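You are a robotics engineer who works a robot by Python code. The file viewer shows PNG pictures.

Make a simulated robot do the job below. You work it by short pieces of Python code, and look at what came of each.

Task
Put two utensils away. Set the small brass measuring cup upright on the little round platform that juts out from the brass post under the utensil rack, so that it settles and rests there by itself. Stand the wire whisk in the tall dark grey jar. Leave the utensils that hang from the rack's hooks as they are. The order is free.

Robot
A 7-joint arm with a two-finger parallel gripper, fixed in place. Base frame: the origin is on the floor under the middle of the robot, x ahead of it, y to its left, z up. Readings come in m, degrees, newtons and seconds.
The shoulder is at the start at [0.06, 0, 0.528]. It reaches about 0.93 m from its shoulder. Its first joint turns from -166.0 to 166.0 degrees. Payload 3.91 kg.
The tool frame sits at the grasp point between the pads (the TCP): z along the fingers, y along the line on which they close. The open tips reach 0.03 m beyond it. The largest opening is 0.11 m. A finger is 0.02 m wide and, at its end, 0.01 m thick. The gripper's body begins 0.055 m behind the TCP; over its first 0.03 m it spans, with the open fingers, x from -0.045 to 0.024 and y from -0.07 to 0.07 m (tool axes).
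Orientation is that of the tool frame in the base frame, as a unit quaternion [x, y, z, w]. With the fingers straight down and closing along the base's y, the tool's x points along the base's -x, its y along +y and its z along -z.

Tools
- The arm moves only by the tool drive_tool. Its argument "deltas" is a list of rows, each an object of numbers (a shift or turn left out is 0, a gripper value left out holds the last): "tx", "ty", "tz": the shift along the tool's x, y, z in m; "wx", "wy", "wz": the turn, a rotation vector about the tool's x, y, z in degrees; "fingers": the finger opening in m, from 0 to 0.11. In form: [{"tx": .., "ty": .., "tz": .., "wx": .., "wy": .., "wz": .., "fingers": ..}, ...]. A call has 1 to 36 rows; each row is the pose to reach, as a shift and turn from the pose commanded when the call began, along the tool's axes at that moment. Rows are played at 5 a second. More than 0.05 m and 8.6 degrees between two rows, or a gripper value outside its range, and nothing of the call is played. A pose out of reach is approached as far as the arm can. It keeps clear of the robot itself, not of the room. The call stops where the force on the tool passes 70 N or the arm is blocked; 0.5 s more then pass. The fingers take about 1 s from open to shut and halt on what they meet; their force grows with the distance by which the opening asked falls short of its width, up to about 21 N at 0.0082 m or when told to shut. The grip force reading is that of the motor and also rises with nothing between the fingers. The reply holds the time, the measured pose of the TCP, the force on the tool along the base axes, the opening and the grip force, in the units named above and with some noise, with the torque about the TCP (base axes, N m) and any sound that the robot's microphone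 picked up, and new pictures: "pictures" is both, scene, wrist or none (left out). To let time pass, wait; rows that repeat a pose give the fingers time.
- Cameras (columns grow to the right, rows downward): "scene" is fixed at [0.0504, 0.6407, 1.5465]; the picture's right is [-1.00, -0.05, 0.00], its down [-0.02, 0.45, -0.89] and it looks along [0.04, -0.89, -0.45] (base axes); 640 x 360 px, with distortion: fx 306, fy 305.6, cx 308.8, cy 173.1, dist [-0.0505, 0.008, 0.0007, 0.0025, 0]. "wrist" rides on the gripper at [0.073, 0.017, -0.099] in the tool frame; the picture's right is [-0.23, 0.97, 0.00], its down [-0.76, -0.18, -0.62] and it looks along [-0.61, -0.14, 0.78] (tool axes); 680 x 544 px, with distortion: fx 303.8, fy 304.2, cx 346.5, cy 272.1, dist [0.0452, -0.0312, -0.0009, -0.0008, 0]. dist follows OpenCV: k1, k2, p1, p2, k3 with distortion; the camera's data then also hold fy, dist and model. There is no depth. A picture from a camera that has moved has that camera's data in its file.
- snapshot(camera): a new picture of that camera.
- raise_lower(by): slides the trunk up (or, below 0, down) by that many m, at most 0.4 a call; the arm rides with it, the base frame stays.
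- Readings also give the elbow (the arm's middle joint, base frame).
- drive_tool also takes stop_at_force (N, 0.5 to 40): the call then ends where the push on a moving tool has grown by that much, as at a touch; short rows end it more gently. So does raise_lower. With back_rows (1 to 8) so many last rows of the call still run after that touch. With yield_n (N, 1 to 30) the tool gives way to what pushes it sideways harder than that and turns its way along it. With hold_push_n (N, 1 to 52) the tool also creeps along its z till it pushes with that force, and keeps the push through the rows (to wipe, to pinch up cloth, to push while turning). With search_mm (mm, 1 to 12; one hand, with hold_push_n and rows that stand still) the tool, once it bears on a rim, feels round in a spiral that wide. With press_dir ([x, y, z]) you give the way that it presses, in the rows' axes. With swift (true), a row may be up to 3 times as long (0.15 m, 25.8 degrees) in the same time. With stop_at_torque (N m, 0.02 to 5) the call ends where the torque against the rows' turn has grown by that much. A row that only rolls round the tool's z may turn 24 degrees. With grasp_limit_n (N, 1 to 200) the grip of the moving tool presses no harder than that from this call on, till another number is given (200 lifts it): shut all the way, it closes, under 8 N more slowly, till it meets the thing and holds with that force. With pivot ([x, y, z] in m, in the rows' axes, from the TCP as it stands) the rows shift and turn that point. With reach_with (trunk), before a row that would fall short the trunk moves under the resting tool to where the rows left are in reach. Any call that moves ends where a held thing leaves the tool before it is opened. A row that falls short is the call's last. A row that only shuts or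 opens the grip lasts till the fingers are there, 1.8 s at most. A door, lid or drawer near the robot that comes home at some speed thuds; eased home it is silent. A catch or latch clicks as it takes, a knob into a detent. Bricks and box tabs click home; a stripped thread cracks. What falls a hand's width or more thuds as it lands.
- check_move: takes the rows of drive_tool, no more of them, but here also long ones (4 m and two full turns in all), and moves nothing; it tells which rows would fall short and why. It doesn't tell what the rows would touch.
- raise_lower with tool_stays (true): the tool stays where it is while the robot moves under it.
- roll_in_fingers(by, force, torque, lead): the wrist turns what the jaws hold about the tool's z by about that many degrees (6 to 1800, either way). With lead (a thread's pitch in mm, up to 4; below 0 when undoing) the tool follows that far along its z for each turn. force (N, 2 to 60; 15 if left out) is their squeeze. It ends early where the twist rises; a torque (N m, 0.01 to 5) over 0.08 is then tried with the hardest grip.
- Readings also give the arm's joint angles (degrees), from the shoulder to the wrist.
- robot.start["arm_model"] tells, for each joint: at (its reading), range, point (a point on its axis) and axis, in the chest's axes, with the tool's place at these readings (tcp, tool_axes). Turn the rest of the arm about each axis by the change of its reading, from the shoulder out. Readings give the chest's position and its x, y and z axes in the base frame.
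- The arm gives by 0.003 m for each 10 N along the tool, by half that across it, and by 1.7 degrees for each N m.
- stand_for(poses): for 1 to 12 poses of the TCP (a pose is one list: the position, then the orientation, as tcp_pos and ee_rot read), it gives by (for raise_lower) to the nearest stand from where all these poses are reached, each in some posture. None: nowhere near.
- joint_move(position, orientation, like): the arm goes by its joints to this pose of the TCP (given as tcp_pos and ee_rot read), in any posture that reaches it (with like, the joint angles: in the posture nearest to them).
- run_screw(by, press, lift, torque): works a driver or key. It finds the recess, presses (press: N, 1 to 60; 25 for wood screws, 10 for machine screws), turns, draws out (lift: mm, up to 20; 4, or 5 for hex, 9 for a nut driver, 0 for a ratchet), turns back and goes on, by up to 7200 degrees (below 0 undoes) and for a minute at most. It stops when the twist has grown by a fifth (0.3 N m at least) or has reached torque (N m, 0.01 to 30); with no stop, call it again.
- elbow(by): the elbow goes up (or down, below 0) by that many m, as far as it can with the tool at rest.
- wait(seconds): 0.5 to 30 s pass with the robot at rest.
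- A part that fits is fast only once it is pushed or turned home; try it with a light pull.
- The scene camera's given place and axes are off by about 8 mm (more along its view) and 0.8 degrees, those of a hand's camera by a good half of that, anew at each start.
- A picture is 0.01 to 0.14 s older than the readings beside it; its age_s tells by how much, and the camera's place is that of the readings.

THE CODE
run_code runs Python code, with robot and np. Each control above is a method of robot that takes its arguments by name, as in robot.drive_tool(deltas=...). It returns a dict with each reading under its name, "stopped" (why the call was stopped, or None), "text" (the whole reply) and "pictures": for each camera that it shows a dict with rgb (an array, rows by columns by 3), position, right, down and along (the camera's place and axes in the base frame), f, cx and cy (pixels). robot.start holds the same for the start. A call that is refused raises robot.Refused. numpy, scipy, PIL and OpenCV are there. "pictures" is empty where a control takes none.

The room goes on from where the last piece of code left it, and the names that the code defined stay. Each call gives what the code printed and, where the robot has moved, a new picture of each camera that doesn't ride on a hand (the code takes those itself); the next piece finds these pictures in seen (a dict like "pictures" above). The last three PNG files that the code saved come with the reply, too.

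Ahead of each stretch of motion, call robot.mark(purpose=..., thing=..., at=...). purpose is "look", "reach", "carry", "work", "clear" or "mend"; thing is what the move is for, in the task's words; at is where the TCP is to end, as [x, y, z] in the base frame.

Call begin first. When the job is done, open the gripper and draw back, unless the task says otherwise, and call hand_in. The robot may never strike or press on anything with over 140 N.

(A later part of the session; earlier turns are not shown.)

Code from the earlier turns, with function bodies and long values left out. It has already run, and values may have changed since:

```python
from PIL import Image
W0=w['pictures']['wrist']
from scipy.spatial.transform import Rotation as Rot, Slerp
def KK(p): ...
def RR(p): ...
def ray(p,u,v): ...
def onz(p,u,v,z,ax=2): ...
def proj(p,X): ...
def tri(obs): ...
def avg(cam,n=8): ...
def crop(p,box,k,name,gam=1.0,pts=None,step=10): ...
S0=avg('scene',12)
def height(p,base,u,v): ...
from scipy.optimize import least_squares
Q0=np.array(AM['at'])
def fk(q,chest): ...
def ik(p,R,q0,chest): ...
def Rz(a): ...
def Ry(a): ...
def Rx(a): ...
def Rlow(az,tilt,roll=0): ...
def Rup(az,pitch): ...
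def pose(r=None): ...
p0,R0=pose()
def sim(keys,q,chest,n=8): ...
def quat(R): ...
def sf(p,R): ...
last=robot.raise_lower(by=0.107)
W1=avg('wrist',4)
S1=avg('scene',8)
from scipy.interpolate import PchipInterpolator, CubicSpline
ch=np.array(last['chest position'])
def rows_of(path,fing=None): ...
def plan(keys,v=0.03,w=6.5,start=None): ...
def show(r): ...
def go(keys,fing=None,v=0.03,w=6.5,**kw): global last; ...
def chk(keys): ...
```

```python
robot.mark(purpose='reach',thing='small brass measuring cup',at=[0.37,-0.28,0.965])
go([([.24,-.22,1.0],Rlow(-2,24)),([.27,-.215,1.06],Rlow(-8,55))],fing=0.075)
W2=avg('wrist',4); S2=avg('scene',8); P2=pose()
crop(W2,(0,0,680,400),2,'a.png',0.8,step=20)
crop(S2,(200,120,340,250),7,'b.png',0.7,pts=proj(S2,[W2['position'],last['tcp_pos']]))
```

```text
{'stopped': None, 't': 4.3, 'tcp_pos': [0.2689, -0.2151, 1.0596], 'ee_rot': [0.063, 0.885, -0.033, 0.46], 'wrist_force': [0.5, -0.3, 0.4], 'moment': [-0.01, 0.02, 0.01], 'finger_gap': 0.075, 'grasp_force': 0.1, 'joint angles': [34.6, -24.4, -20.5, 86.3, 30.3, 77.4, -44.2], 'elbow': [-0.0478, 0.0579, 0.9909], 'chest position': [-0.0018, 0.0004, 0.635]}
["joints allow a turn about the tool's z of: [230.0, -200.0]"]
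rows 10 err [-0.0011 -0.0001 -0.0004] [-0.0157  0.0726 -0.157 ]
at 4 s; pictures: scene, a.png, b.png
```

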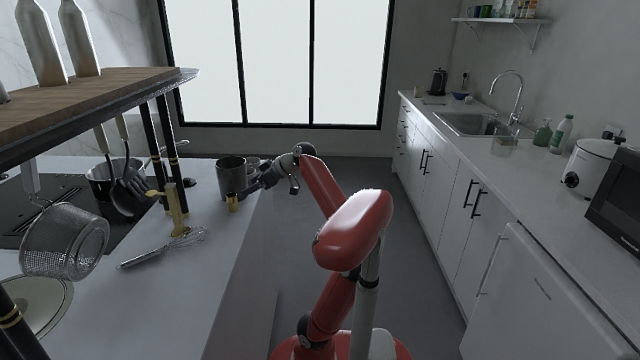

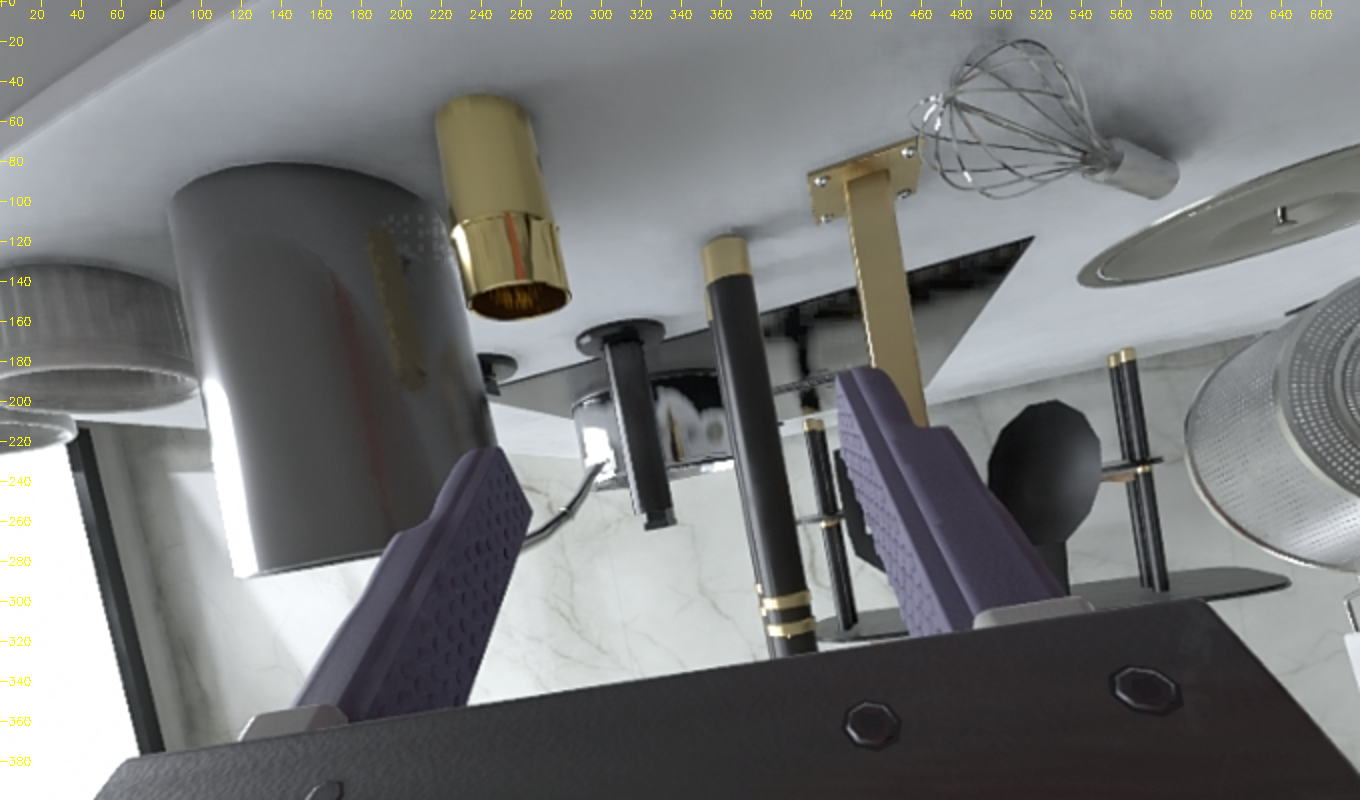

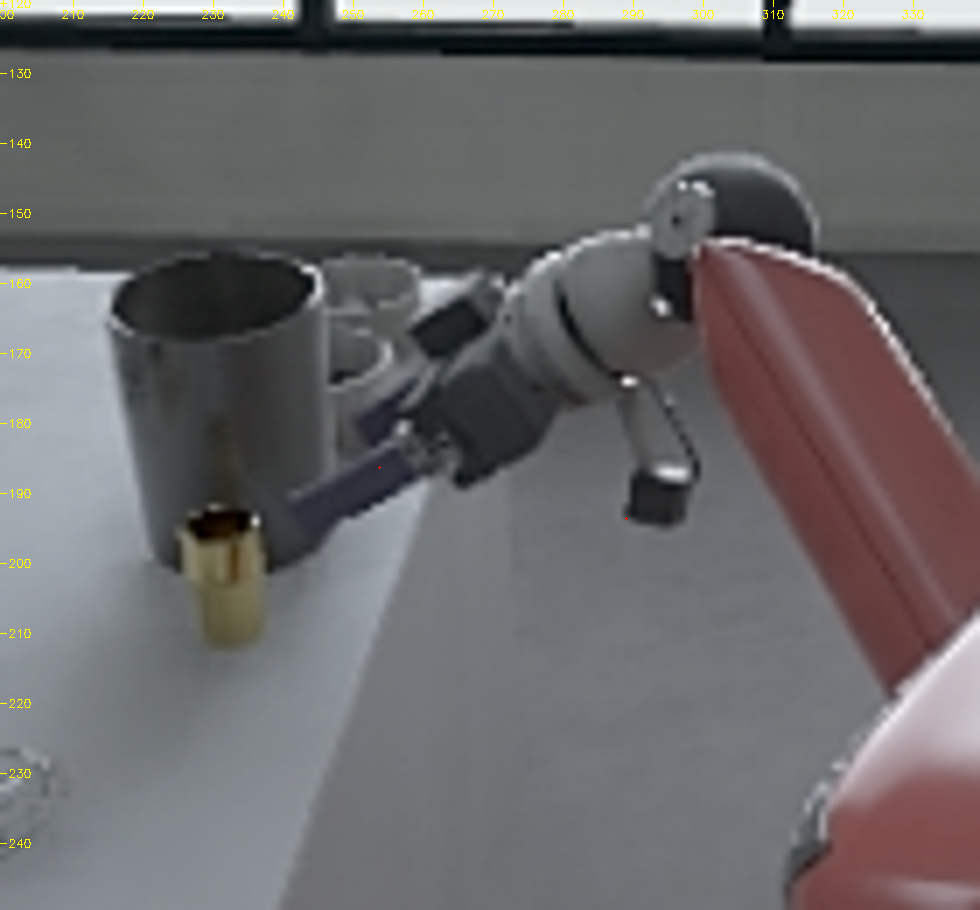

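```python
crop(W2,(200,35,310,170),8,'a.png',0.9)
crop(W2,(390,10,600,130),6,'b.png',0.9)
crop(S0,(105,215,220,280),11,'c.png',0.8)
for n,a,b in [('cup top',(231.2,194.3),(259,149.5)),('leg1 ring',(173,160),(393,307)),('leg1 foot top',(184.3,211.5),(364,139)),('ladle',(122,199),(521,235)),('post base',(180,231.5),(434,91)),('whisk neck',(166.5,245.5),(551,81)),('whisk end',(121,266),(579,88)),('whisk tip',(207,231),(467,53)),('sieve bottom c',(89,245),(682,205))]:
    print(n,*tri([(S0,a[0]+1,a[1]+2),(W2,*b)]))
```

```text
cup top [ 0.3739 -0.2993  0.9628] [array([0.1, 1. ]), array([-0.9,  5.2])]
leg1 ring [ 0.5348 -0.2404  1.1293] [array([-0.1,  0.1]), array([-0.1,  0.3])]
leg1 foot top [ 0.5345 -0.2402  0.9209] [array([0.2, 1.2]), array([-0.9,  4. ])]
ladle [ 0.6215 -0.0668  1.0765] [array([0.1, 2.4]), array([-2.2,  4.8])]
post base [ 0.5169 -0.1531  0.9002] [array([0.4, 1.2]), array([-1.2,  4.7])]
whisk neck [ 0.5085 -0.0479  0.9296] [array([0.6, 1.4]), array([-2.3,  5.5])]
whisk end [0.6192 0.0227 0.9072] [array([0.6, 1.4]), array([-1.9,  4.2])]
whisk tip [ 0.413  -0.1334  0.9247] [array([0.3, 0.7]), array([-1.2,  4.1])]
sieve bottom c [0.6052 0.1067 1.0667] [array([-0.3, -1.4]), array([ 1.8, -2.7])]
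at 4 s; pictures: a.png, b.png, c.png
```

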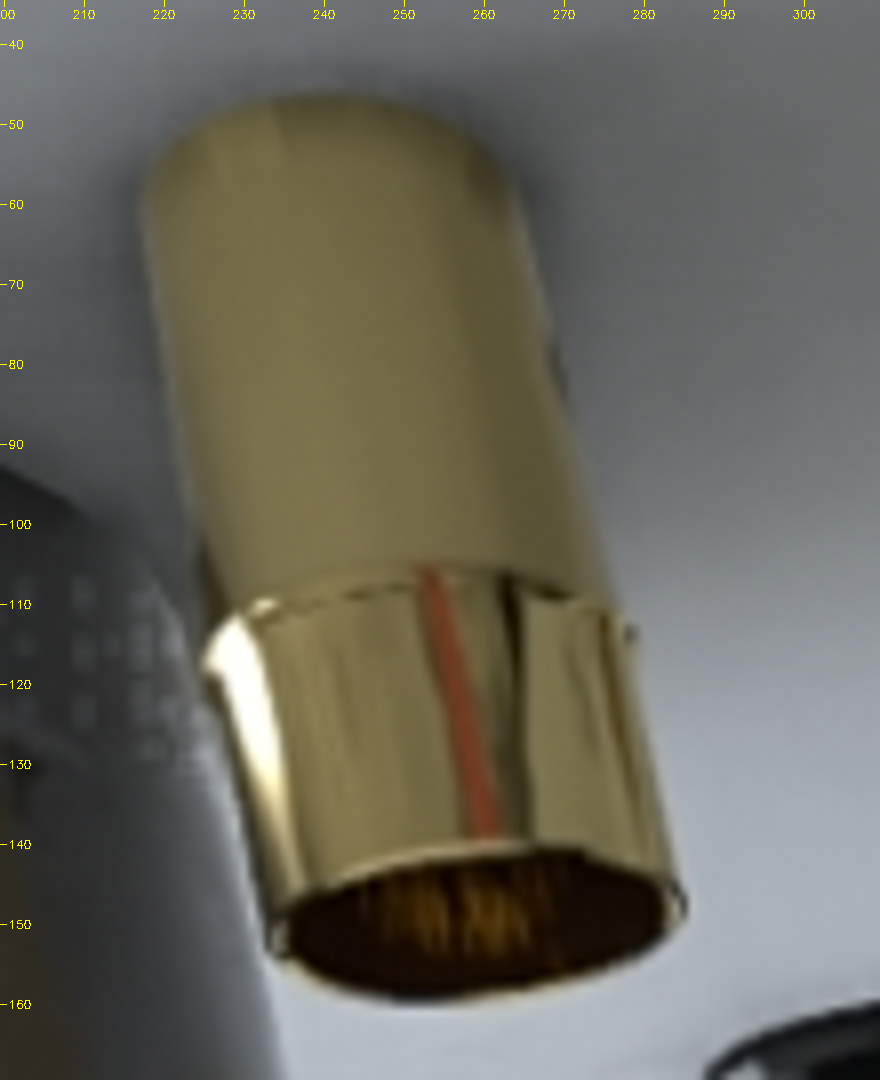

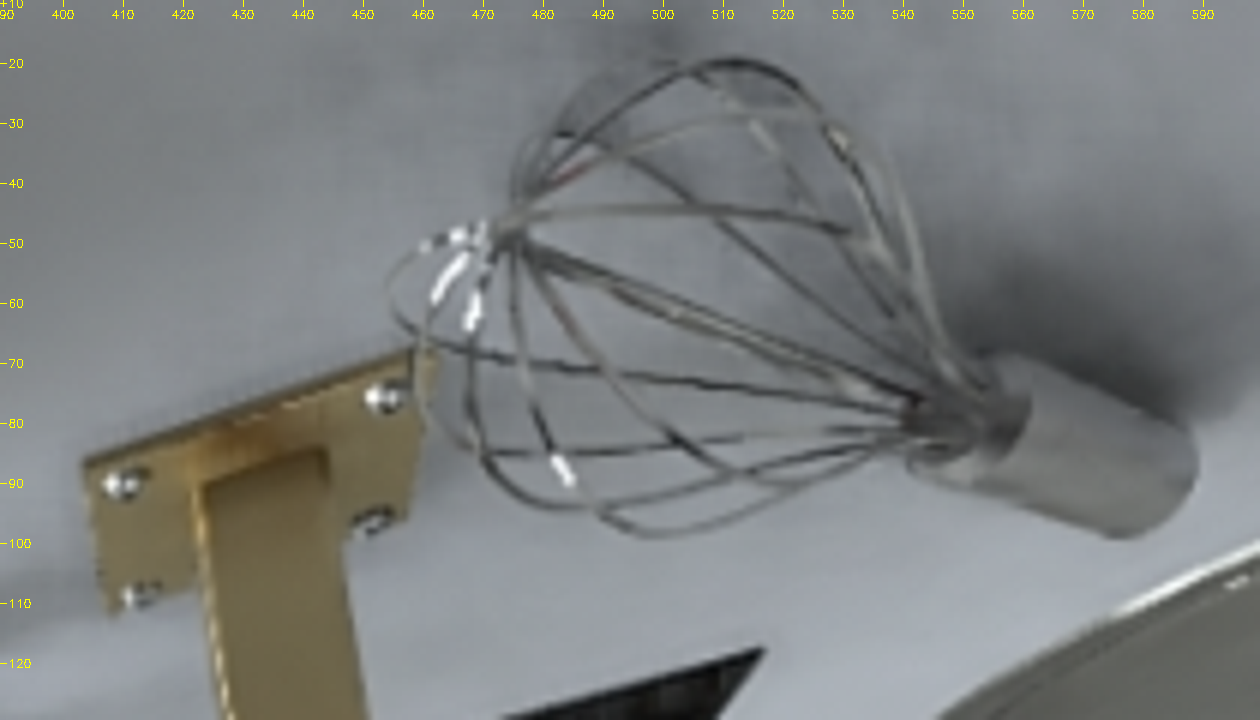

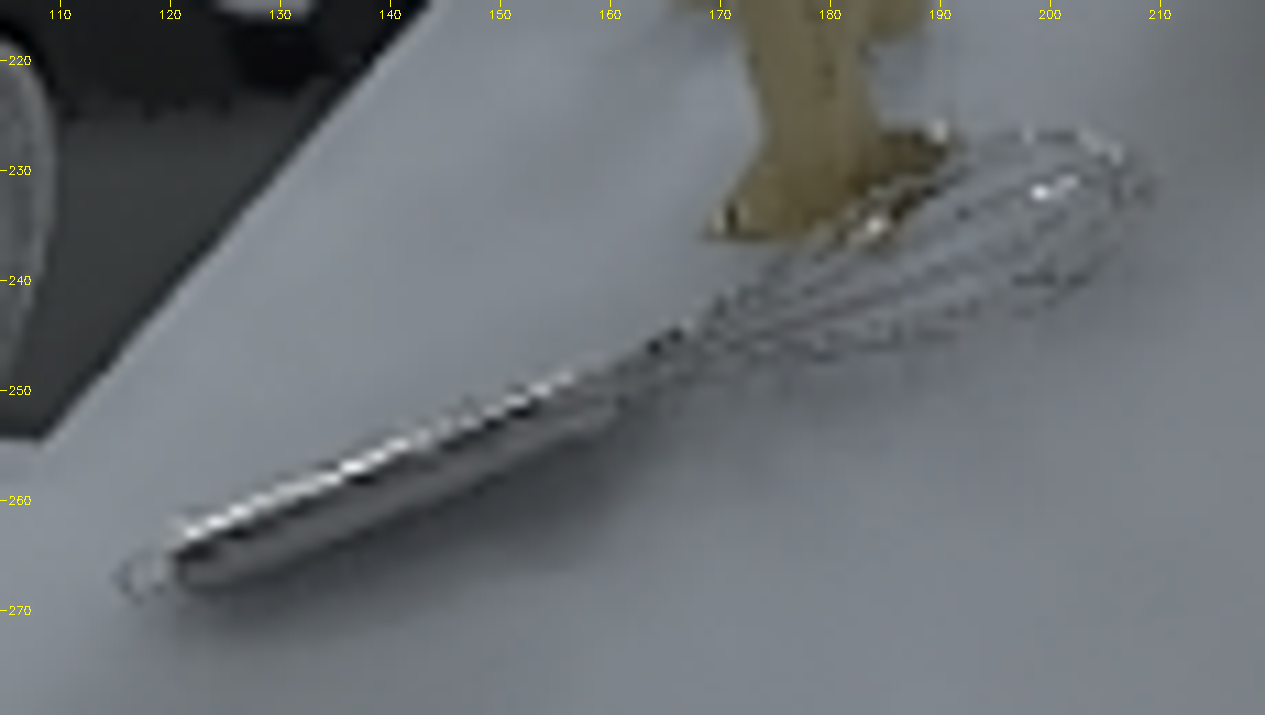

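```python
H=0.90
def hv(az): return np.array([np.cos(np.radians(az)),np.sin(np.radians(az)),0])
cup=np.array([.372,-.297,0]); AZ=-56; TILT=60
robot.mark(purpose='reach',thing='small brass measuring cup',at=[0.366,-0.288,0.955])
go([(cup-0.072*hv(AZ)+[0,0,0.99],Rlow(AZ,TILT))],fing=0.068)
W3=avg('wrist',4); S3=avg('scene',8); P3=pose()
crop(W3,(0,0,680,400),2,'a.png',0.8,step=20)
crop(S3,(200,140,320,250),8,'b.png',0.7)
```

```text
{'stopped': None, 't': 7.9, 'tcp_pos': [0.3334, -0.237, 0.9909], 'ee_rot': [0.407, 0.765, -0.232, 0.442], 'wrist_force': [0.2, 0.0, 0.4], 'moment': [0.0, 0.0, -0.02], 'finger_gap': 0.068, 'grasp_force': 0.0, 'joint angles': [28.6, -26.9, 0.3, 105.2, -31.4, 49.3, 36.6], 'elbow': [-0.0592, 0.0636, 0.9861], 'chest position': [-0.0016, 0.0006, 0.6355]}
["joints allow a turn about the tool's z of: [0.0, -230.0]"]
rows 9 err [0.0017 0.0003 0.0009] [ 0.246  -0.1676  0.1313]
at 8 s; pictures: scene, a.png, b.png
```

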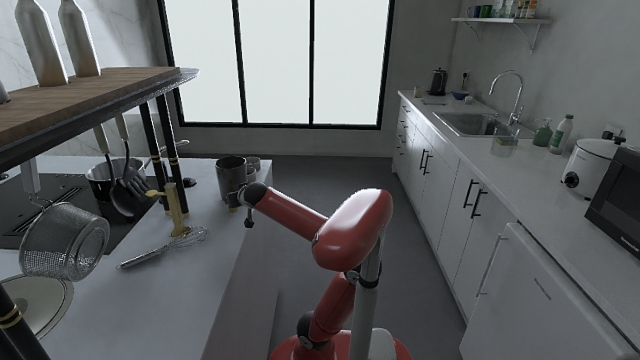

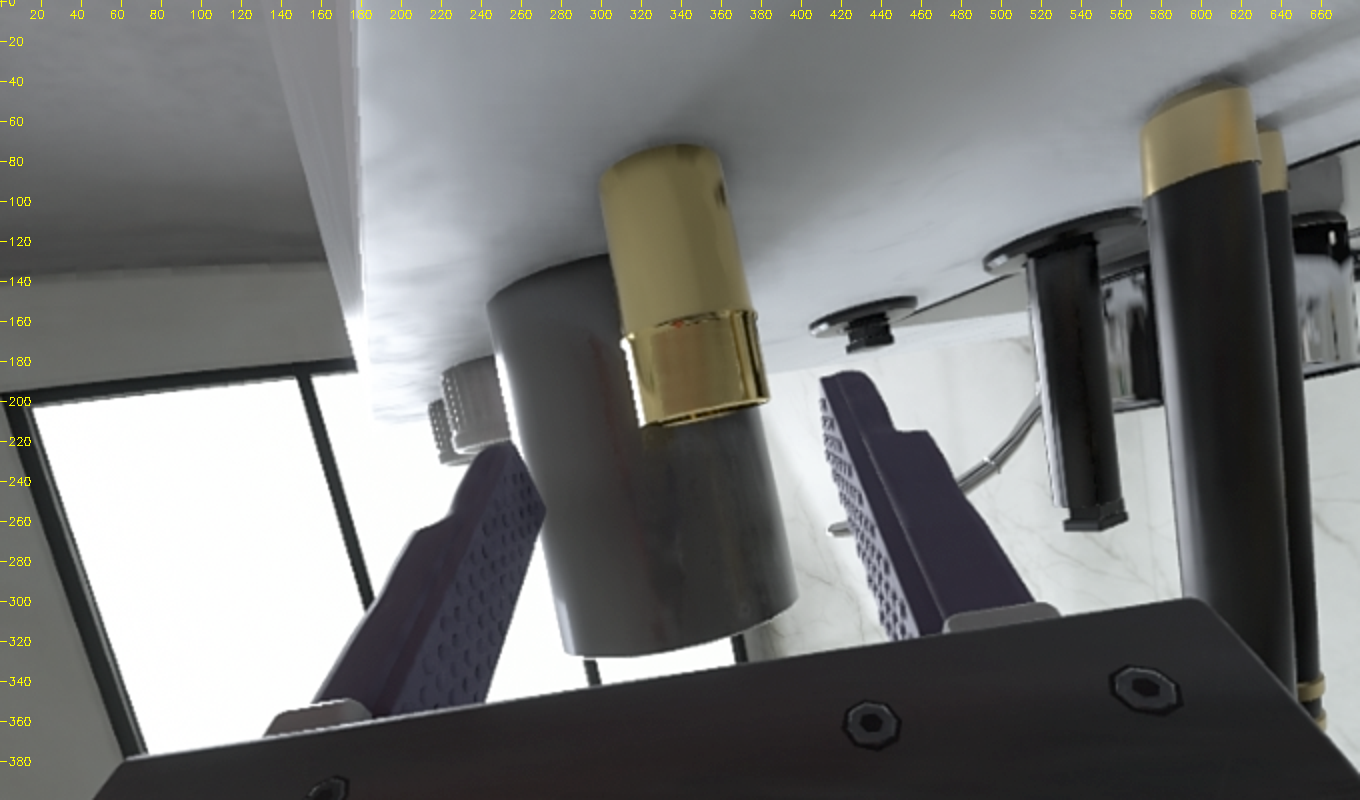

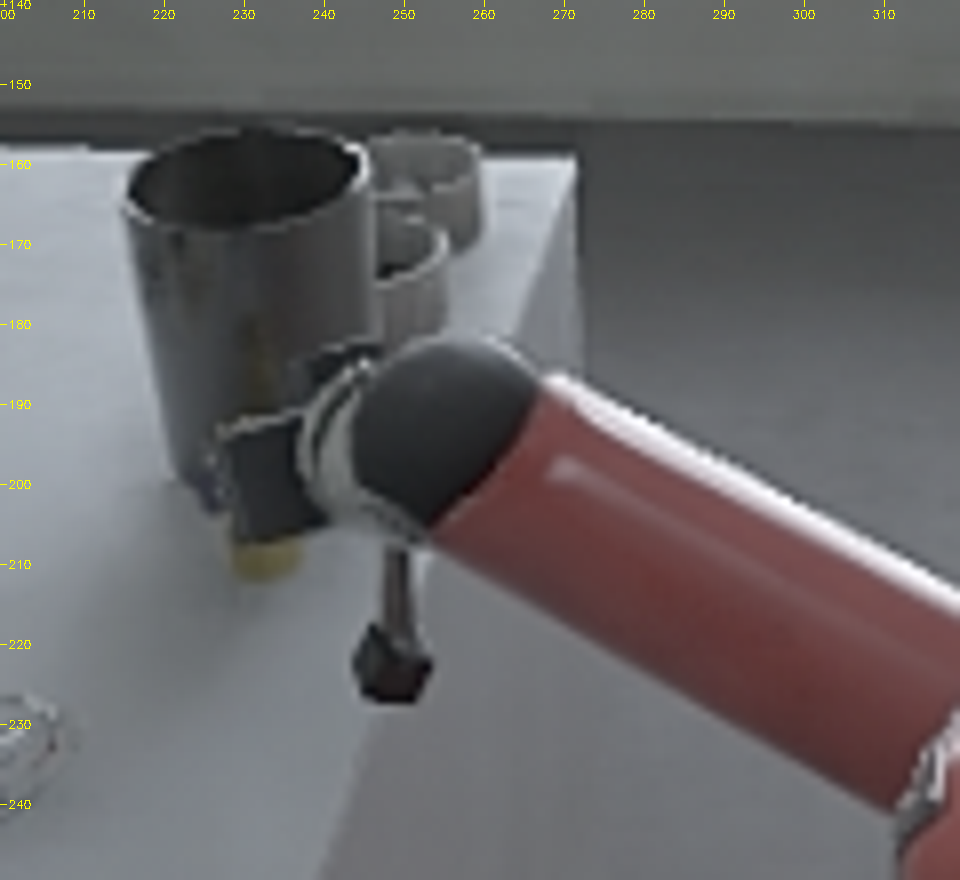

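```python
crop(W3,(285,60,445,225),7,'a.png',0.8)
def sheet(items,name,k=10,half=20,gam=0.7,cols=3):
    ims=[]
    for p,u,v in items:
        u=int(u);v=int(v);crop(p,(u-half,v-half,u+half,v+half),k,'/tmp/t.jpg',gam,step=5); ims.append(np.array(Image.open('/tmp/t.jpg')))
    while len(ims)%cols: ims.append(ims[0]*0)
    Image.fromarray(np.vstack([np.hstack(ims[i:i+cols]) for i in range(0,len(ims),cols)])).save(name)
sheet([(W1,222,247),(W2,255,238),(W3,260,237),(W1,467,193),(W2,425,200),(W3,418,202)],'b.png',k=9,half=24)
sheet([(W2,364,130),(W2,393,307),(W2,329,255),(S0,184,210),(S0,170,160),(W3,546,255),(W3,578,90),(W3,625,80),(W3,652,348)],'c.png',k=9,half=22)
```

```text
at 8 s; pictures: a.png, b.png, c.png
```

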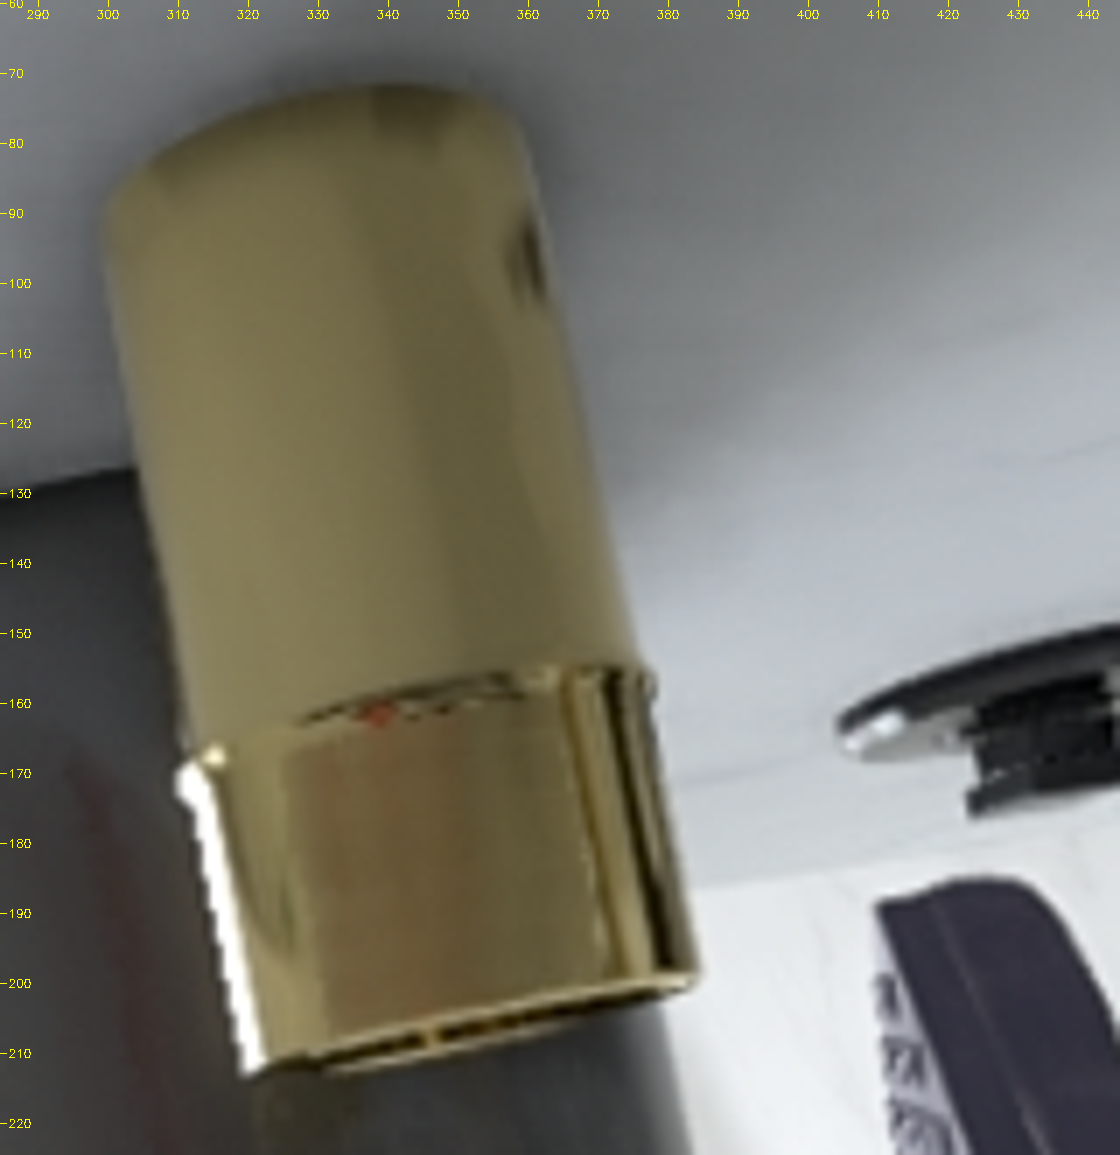

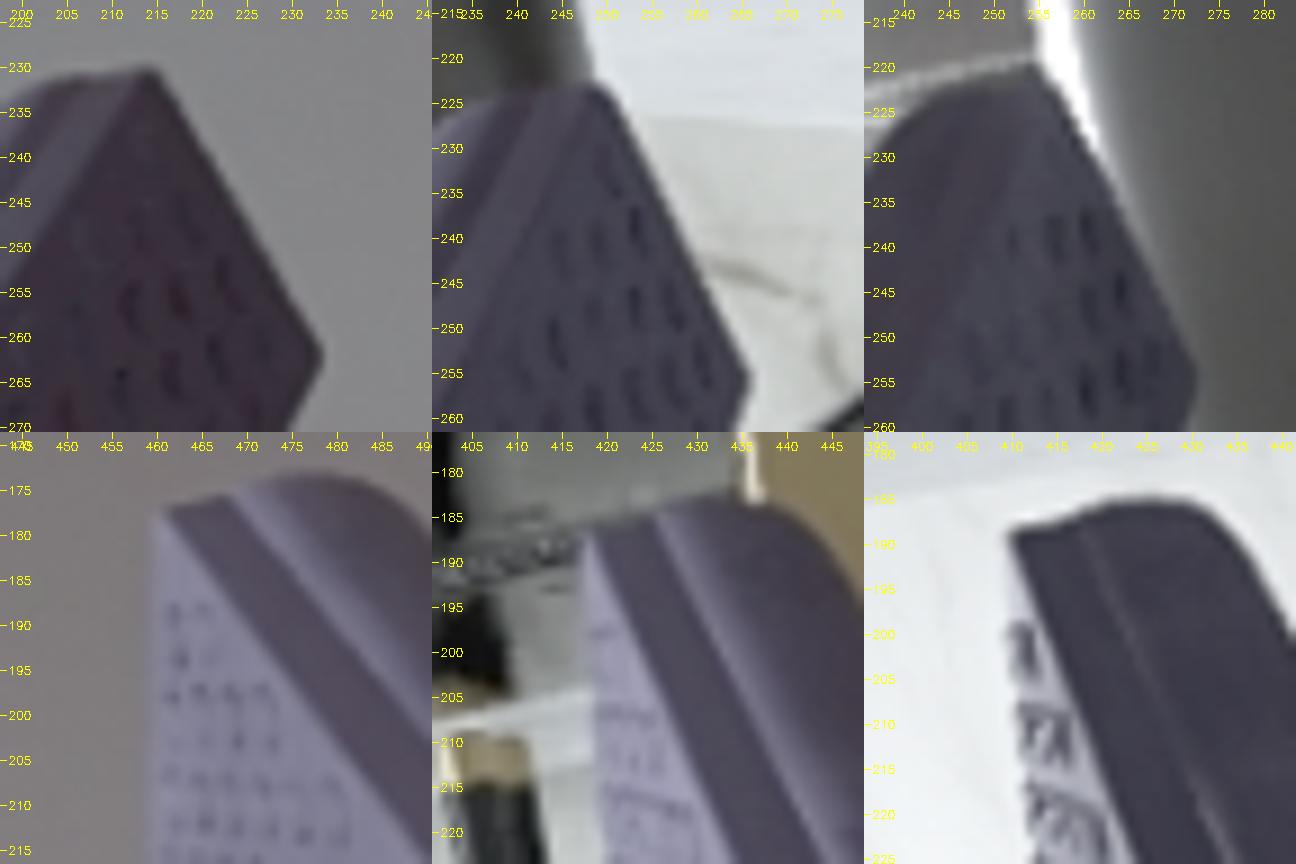

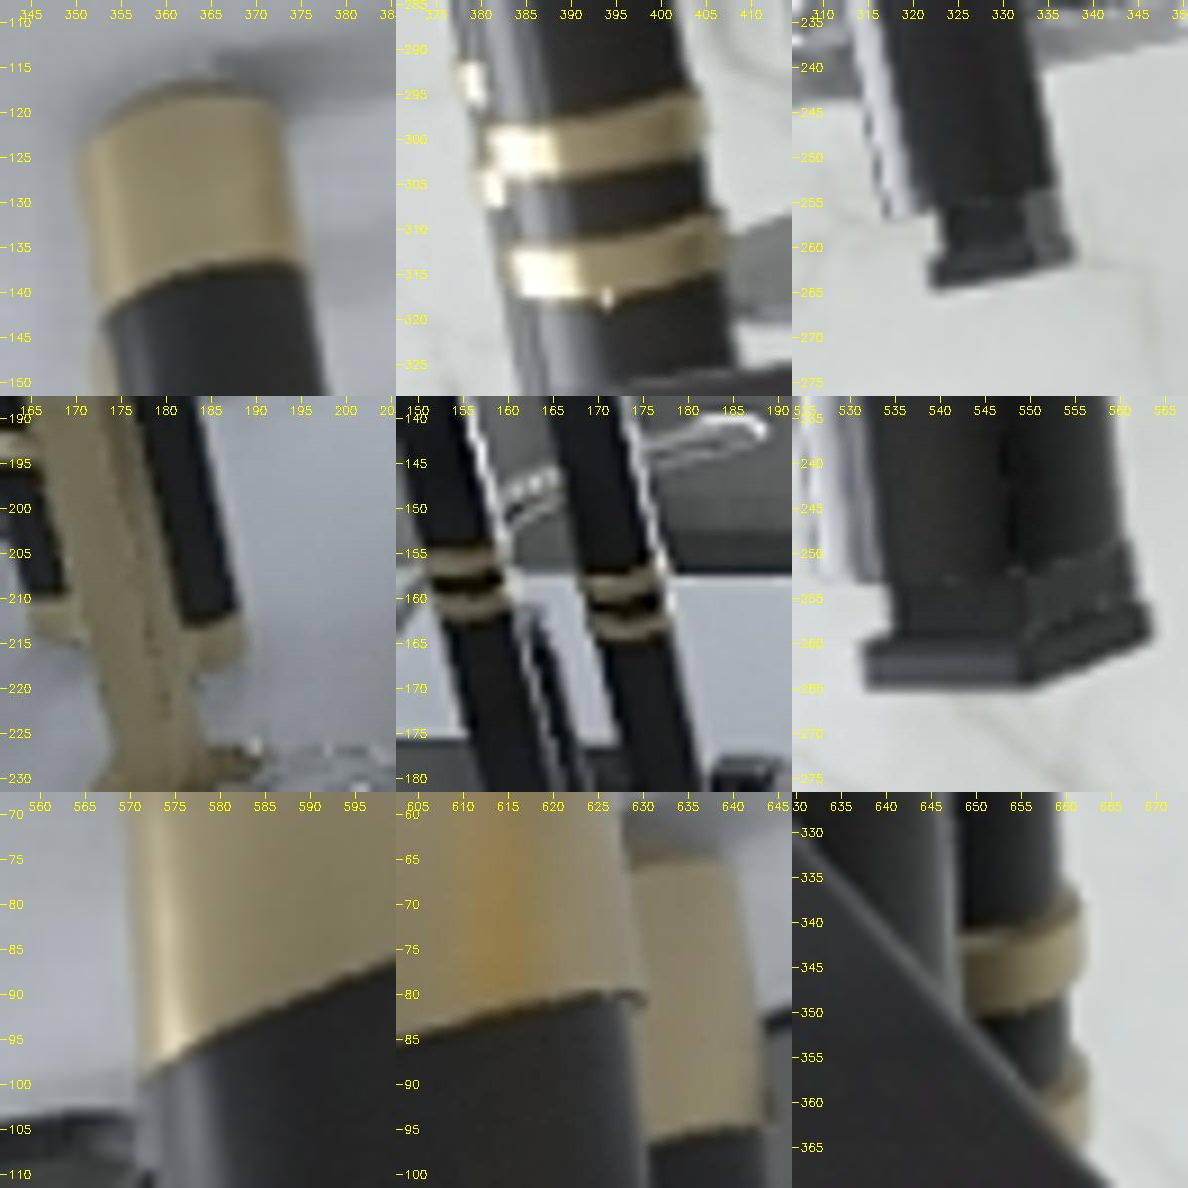

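```python
def mid(p,a,b):
    d=ray(p,*a)+ray(p,*b); return tuple(proj(p,p['position']+d)[0])
def corr(p,x):
    q=dict(p);R=RR(p);U,_,Vt=np.linalg.svd(R);R=U@Vt
    q['position']=p['position']+R@x[:3];R2=R@Rot.from_rotvec(x[3:6]).as_matrix()
    q['right'],q['down'],q['along']=R2.T;return q
def intool(W,P):
    q=dict(W);q['position']=P[1].T@(W['position']-P[0])
    for k in('right','down','along'): q[k]=P[1].T@W[k]
    return q
ws=[intool(W0,(p0,R0)),intool(W2,P2),intool(W3,P3)]
print([w['position'] for w in ws])
WT=dict(ws[0])
for k in('position','right','down','along'): WT[k]=np.mean([w[k] for w in ws],0)
V={'S':S0,'W0':W0,'W1':W1,'W2':W2,'W3':W3}
FING=[(.1102,-1,1,(215,230.2)),(.1102,-1,-1,(233.5,262)),(.1102,1,1,(460,177.7)),(.075,-1,1,(249.8,222.7)),(.075,-1,-1,(266,255.5)),(.075,1,1,(417.5,186.8)),(.068,-1,1,(256,221)),(.068,-1,-1,(272.7,254)),(.068,1,1,(409.5,188.5))]
LM={'cuptop':{'S':(231.2,194.3),'W2':mid(W2,(233,153),(285.3,147.5)),'W3':mid(W3,(319.7,212.8),(384.5,200))},
 'cupstep':{'W2':mid(W2,(225.3,118),(279.2,113.5)),'W3':mid(W3,(310.3,170.5),(378.2,157.5))},
 'foot1':{'S':(184.4,211.4),'W2':mid(W2,(353,143.3),(375.5,138.8)),'W3':mid(W3,(571,100.3),(630.3,81))},
 'ring1':{'S':(173.2,159.8),'W2':mid(W2,(382.5,308),(405.3,304.3))},
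 'hexA':{'W2':(322,264.7),'W3':(531.7,265.2)},
 'hexC':{'W2':(338,261.5),'W3':(563.7,259.5)},
 'floorcorner':{'S':(278.3,289.5),'W0':(175,138),'W1':(191,128)},
 'tip':{'S':(207,231),'W2':(474,48)},
}
P1=(np.array([0.2266,-0.221,0.9384]),R0)
KNOWN=[('S',P1[0]+P1[1]@[0,.06,.03],(266.3,231.6)),('S',p0+R0@[0,.06,.03],(268.0,255.2))]
SIG={'floorcorner':3,'tip':1.5}
def ba(verbose=True):
    global VC,X,XW,XS
    names=list(LM); wv=[k for k in V if k!='S']
    X0=np.array([tri([(V[k],*uv) for k,uv in LM[n].items()])[0] for n in names])
    def unpack(x):
        VC={'S':corr(V['S'],x[6:12])}
        for i,k in enumerate(wv): VC[k]=corr(V[k],x[:6]+x[15+6*i:21+6*i])
        return VC,x[15+6*len(wv):].reshape(-1,3)
    def f(x):
        VC,Xs=unpack(x); wt=corr(WT,x[:6])
        r=[x[:3]/.004,x[3:6]/np.radians(.45),x[6:9]/.008,x[9:12]/np.radians(.8),x[12:15]/[.001,.0005,.001]]
        for i in range(len(wv)): r.append(x[15+6*i:21+6*i]/np.r_[[.0005]*3,[np.radians(.08)]*3])
        for g,sy,sx,uv in FING: r.append((proj(wt,[sx*(.009+x[12]),sy*(g/2+x[13]),.03+x[14]])[0]-uv)/.8)
        for k,P,uv in KNOWN: r.append((proj(VC[k],P)[0]-uv)/.6)
        for n,P in zip(names,Xs):
            for k,uv in LM[n].items(): r.append((proj(VC[k],P)[0]-uv)/(SIG.get(n,1)*(.4 if k=='S' else .6)))
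        return np.concatenate(r)
    res=least_squares(f,np.r_[np.zeros(15+6*len(wv)),X0.ravel()],x_scale=.001,loss='soft_l1',f_scale=2)
    VC,Xs=unpack(res.x); X=dict(zip(names,Xs)); XW=res.x[:6];XS=res.x[6:12]
    print('cost',res.cost,'wrist',XW[:3],np.degrees(XW[3:]),'scene',XS[:3],np.degrees(XS[3:]),res.x[12:15])
    for n in names: print(n,X[n],{k:tuple(map(float,(proj(VC[k],X[n])[0]-uv).round(1))) for k,uv in LM[n].items()})
ba()
def circ(c,r,n=90): 
    a=np.linspace(0,2*np.pi,n,endpoint=False); return np.array(c)+r*np.c_[np.cos(a),np.sin(a),0*a]
def rad(p,c,uv):
    d=ray(p,*uv)[:2];d/=np.linalg.norm(d);e=(np.array(c)-p['position'])[:2];return abs(d[0]*e[1]-d[1]*e[0])
c=X['cuptop']
print('r top',rad(VC['W3'],c,(319.7,212.8)),rad(VC['W3'],c,(384.5,200)),rad(VC['W2'],c,(233,153)),'r base',rad(VC['W3'],c,(299.5,92)),rad(VC['W3'],c,(359.5,80)))
for k,uv in (('W3',(328,73)),('W2',(238,46.3))):
    print([(z,np.linalg.norm((onz(VC[k],*uv,z)-c)[:2]).round(4)) for z in (.895,.898,.9,.902,.905)])
```

```text
[array([ 0.0731,  0.0178, -0.0983]), array([ 0.0737,  0.0171, -0.098 ]), array([ 0.0748,  0.0153, -0.099 ])]
cost 8.329342958520645 wrist [0.0045 0.0009 0.0069] [-0.2932  0.2735 -0.0101] scene [-0.0001 -0.0002 -0.0029] [-0.5247  0.0811 -0.154 ] [ 0.0005  0.0006 -0.0001]
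cuptop [ 0.3747 -0.2905  0.9666] {'S': (-0.2, 0.4), 'W2': (-0.3, -0.3), 'W3': (0.2, 0.4)}
cupstep [ 0.3743 -0.2897  0.9419] {'W2': (0.2, 0.5), 'W3': (-0.3, -0.4)}
foot1 [ 0.5347 -0.2336  0.9264] {'S': (-0.1, -0.1), 'W2': (0.1, -0.0), 'W3': (-0.1, -0.0)}
ring1 [ 0.5335 -0.2336  1.1305] {'S': (0.1, -0.2), 'W2': (0.1, -0.2)}
hexA [ 0.6375 -0.3552  1.0652] {'W2': (0.0, 0.0), 'W3': (-0.0, -0.0)}
hexC [ 0.6673 -0.3358  1.0652] {'W2': (-0.0, -0.0), 'W3': (0.0, 0.0)}
floorcorner [ 0.3029 -0.7416 -0.0241] {'S': (0.6, -0.1), 'W0': (0.9, -0.2), 'W1': (-0.7, 0.6)}
tip [ 0.4135 -0.1256  0.9279] {'S': (0.1, 0.1), 'W2': (-0.0, 0.1)}
r top 0.019515328885801916 0.019291037614676945 0.01925753328105545 r base 0.016471303207920632 0.017330726857757398
[(0.895, np.float64(0.0035)), (0.898, np.float64(0.0099)), (0.9, np.float64(0.0142)), (0.902, np.float64(0.0185)), (0.905, np.float64(0.025))]
[(0.895, np.float64(0.0064)), (0.898, np.float64(0.0108)), (0.9, np.float64(0.0137)), (0.902, np.float64(0.0166)), (0.905, np.float64(0.021))]
at 8 s; pictures: none, as the robot has not moved
```

```python
s=robot.snapshot(camera='wrist'); print(s.keys())
cup=np.array([.3746,-.2902,0]); RG_=Rlow(AZ,TILT); G=cup+[0,0,.9545]-0.011*RG_[:,2]; print(G)
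print('settled tcp by camera',W3['position']-RG_@[.073,.017,-.099], 'cmd', np.array([.372,-.297,0])-0.072*hv(AZ)+[0,0,0.99])
print('settled tcp by camera',W2['position']-Rlow(-8,55)@[.073,.017,-.099])
print('settled tcp by camera',W1['position']-R0@[.073,.017,-.099])
chk([(G,RG_),(G+[0,0,.06],RG_),([.42,-.14,1.14],Rlow(-20,TILT)),([.57,-.14,1.155],Rlow(-20,TILT)),([.575,-.14,1.11],Rlow(-20,TILT))])
```

```text
dict_keys(['stopped', 'text', 'taken', 'pictures'])
[ 0.3693 -0.2823  0.96  ]
settled tcp by camera [ 0.3313 -0.2372  0.9896] cmd [ 0.3317 -0.2373  0.99  ]
settled tcp by camera [ 0.2694 -0.2147  1.0586]
settled tcp by camera [ 0.2267 -0.2221  0.9368]
every row is in reach
at 8 s; pictures: scene
```

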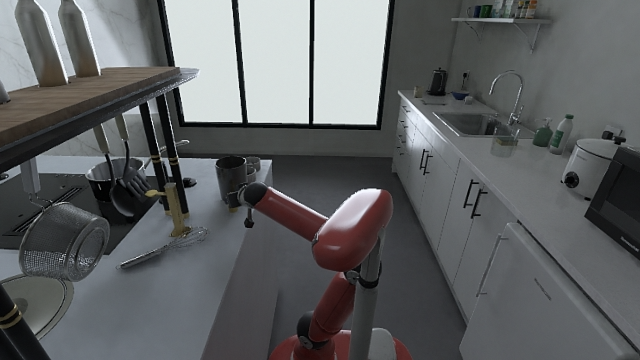

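```python
MT=np.array([.073,.017,-.0985]); U,_,Vt=np.linalg.svd(RR(WT)); MR=U@Vt; WT['position']=MT
def tool_of(W):
    U,_,Vt=np.linalg.svd(RR(W)); R=U@Vt@MR.T; return W['position']-R@MT,R
CMD=tool_of(avg('wrist',8)); print(CMD[0],Rot.from_matrix(CMD[1]@RG_.T).as_rotvec(degrees=True))
def pose(r=None):
    if r is None: return CMD
    return np.array(r['tcp_pos']),Rot.from_quat(r['ee_rot']).as_matrix()
def go(keys,fing=None,v=0.03,w=6.5,path=None,**kw):
    global last,CMD
    path=path or plan(keys,v,w); assert len(path)<=36,len(path)
    last=robot.drive_tool(deltas=rows_of(path,fing),**kw); show(last)
    p,R=pose(last); print('rows',len(path),'err',p-path[-1][0],Rot.from_matrix(R@path[-1][1].T).as_rotvec(degrees=True))
    CMD=(p,R) if (last['stopped'] or np.linalg.norm(p-path[-1][0])>.005) else (np.array(path[-1][0]),path[-1][1])
    return last
go([(G,RG_)],fing=0.062,v=0.018)
W4=avg('wrist',6); print(tool_of(W4)[0])
c4=corr(W4,XW)
crop(W4,(200,60,500,340),4,'a.png',0.8,pts=proj(c4,np.vstack([circ(cup+[0,0,.9666],.0194),circ(cup+[0,0,.9007],.016)])),step=20)
```

```text
[ 0.3313 -0.2368  0.9896] [ 0.2219 -0.1847  0.1765]
{'stopped': None, 't': 9.3, 'tcp_pos': [0.3716, -0.284, 0.9619], 'ee_rot': [0.404, 0.766, -0.238, 0.44], 'wrist_force': [-0.7, 0.6, 0.0], 'moment': [0.0, 0.01, -0.01], 'finger_gap': 0.0621, 'grasp_force': 0.0, 'joint angles': [27.9, -19.5, -3.2, 105.2, -34.4, 41.8, 38.7], 'elbow': [-0.0185, 0.0389, 1.0015], 'chest position': [-0.0013, 0.0004, 0.6352]}
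["joints allow a turn about the tool's z of: [210.0, -230.0]"]
rows 5 err [ 0.0023 -0.0017  0.0019] [-0.3114  0.4185  0.0834]
[ 0.3717 -0.2846  0.9611]
at 9 s; pictures: scene, a.png
```

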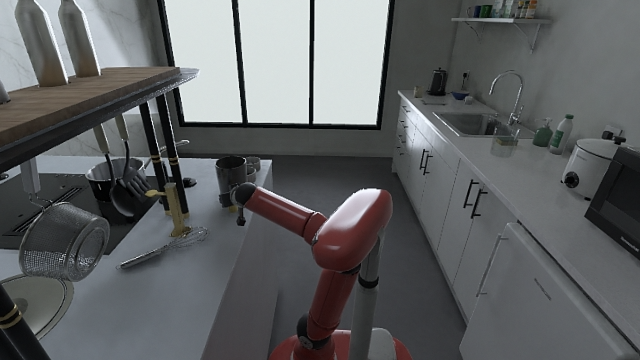

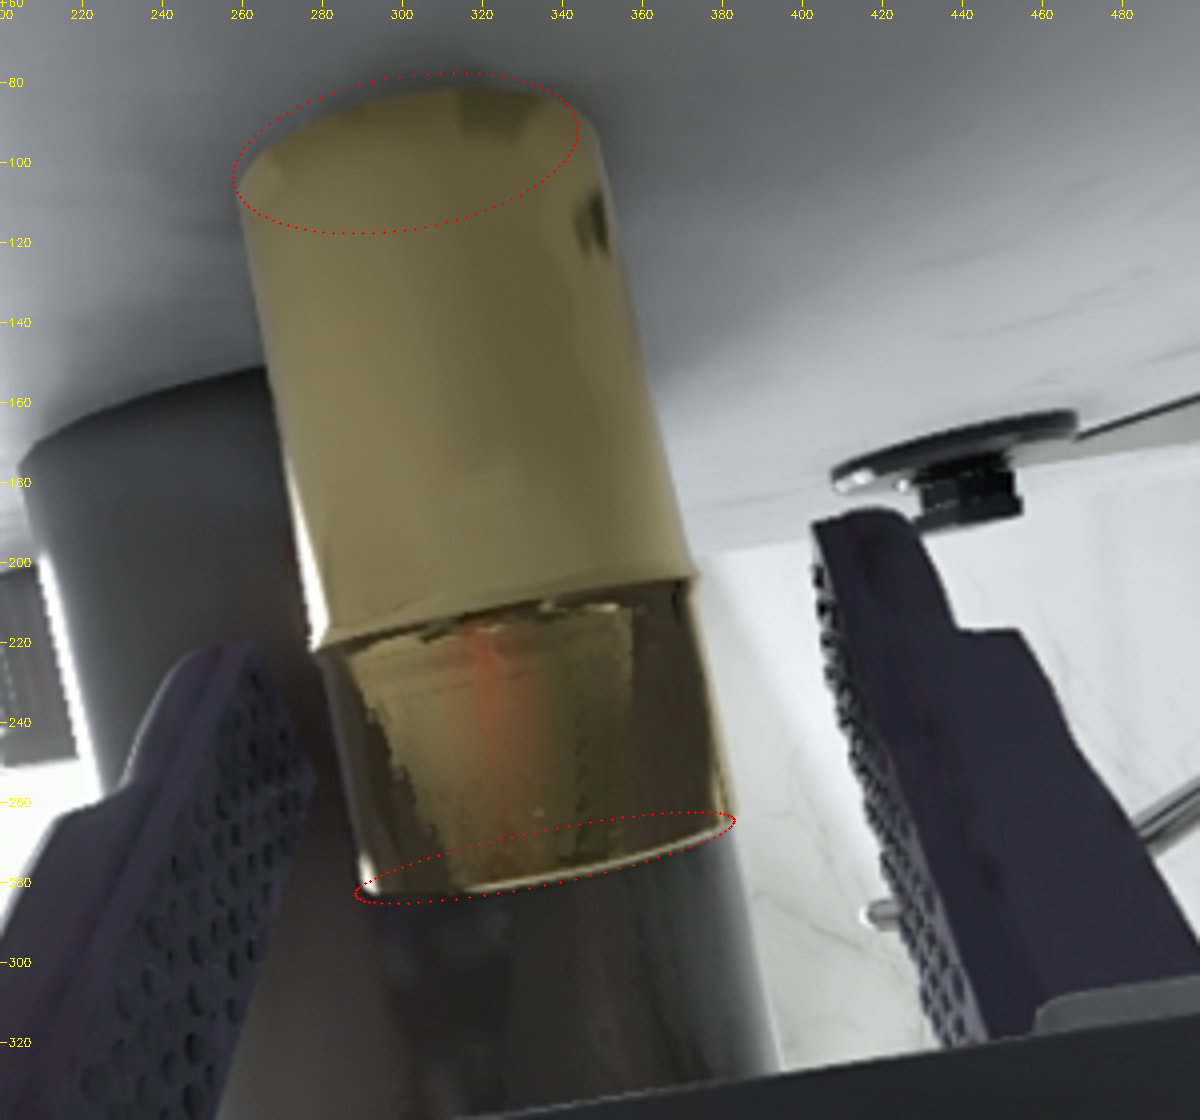

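```python
last=robot.drive_tool(deltas=[{'fingers':0.0}],grasp_limit_n=14); show(last)
W5=avg('wrist',6); T5=tool_of(W5); print(T5[0])
c5=corr(W5,XW)
crop(W5,(200,60,500,340),4,'a.png',0.8,pts=proj(c5,np.vstack([circ(cup+[0,0,.9666],.0194),circ(cup+[0,0,.902],.016)])),step=20)
```

```text
{'stopped': None, 't': 11.5, 'tcp_pos': [0.3718, -0.284, 0.9624], 'ee_rot': [0.403, 0.766, -0.239, 0.44], 'wrist_force': [0.1, -0.3, 0.5], 'moment': [0.03, 0.02, 0.01], 'finger_gap': 0.0396, 'grasp_force': 12.5, 'joint angles': [28.0, -19.5, -3.1, 105.1, -34.6, 41.8, 38.8], 'elbow': [-0.0185, 0.0389, 1.0015], 'chest position': [-0.0013, 0.0004, 0.6352]}
['mean force: [-0.08, 0.07, 0.01]', "joints allow a turn about the tool's z of: [210.0, -230.0]"]
[ 0.372  -0.2836  0.9612]
at 11 s; pictures: scene, a.png
```

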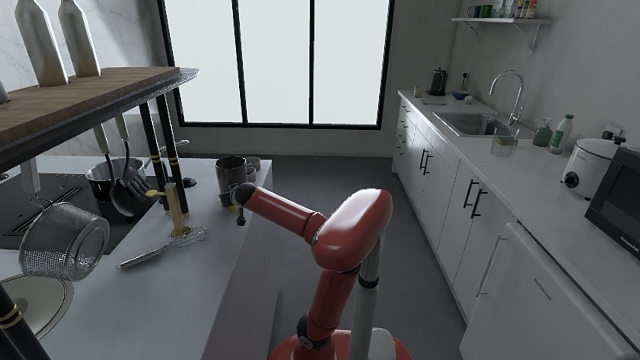

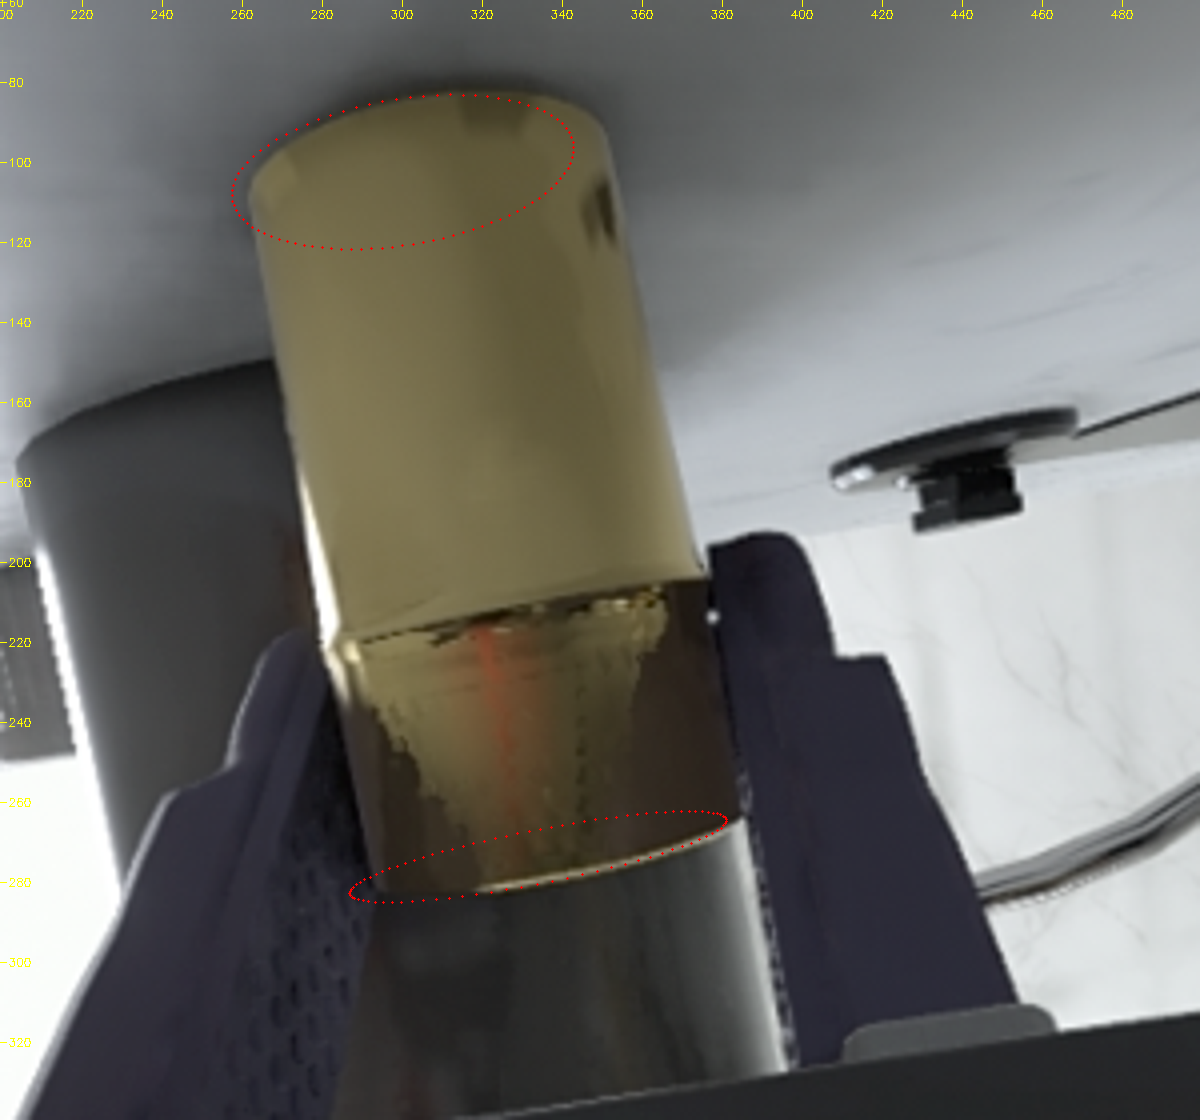

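```python
T5=tool_of(avg('wrist',12)); CMD=T5
CB=T5[1].T@(cup+[0,0,.902]-T5[0]); print(CB); CB[1]=0.0008
def Rc(az): return Rz(az-AZ)@T5[1]
def cupat(c,az): return (np.array(c)-Rc(az)@CB,Rc(az))
robot.mark(purpose='carry',thing='small brass measuring cup',at=[0.577,-0.145,1.112])
go([cupat([.372,-.278,.945],-56),cupat([.385,-.21,1.05],-47),cupat([.43,-.15,1.10],-36)],v=0.028)
W6=avg('wrist',8); S6=avg('scene',8)
crop(W6,(0,0,680,400),2,'a.png',0.8,step=20)
crop(S6,(100,110,280,250),6,'b.png',0.7)
```

```text
[ 0.0479 -0.001   0.0355]
{'stopped': 'stopped in row 9: the held thing left the tool; the commanded pose is now the measured one', 't': 13.9, 'tcp_pos': [0.3926, -0.1805, 1.1329], 'ee_rot': [0.314, 0.807, -0.187, 0.464], 'wrist_force': [-0.2, 0.0, 0.6], 'moment': [0.01, 0.03, 0.01], 'finger_gap': 0.0094, 'grasp_force': 0.1, 'joint angles': [18.5, -13.7, 1.2, 69.1, -23.6, 68.9, 22.0], 'elbow': [0.0102, 0.0184, 1.0069], 'chest position': [-0.0013, 0.0005, 0.6352]}
["joints allow a turn about the tool's z of: [160.0, -200.0]", 'heard: thud', 'stopped in row 9: the held thing left the tool; the commanded pose is now the measured one']
rows 11 err [-0.0317 -0.0344 -0.0264] [ 0.043   0.1089 -6.9566]
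at 15 s; pictures: scene, a.png, b.png
```

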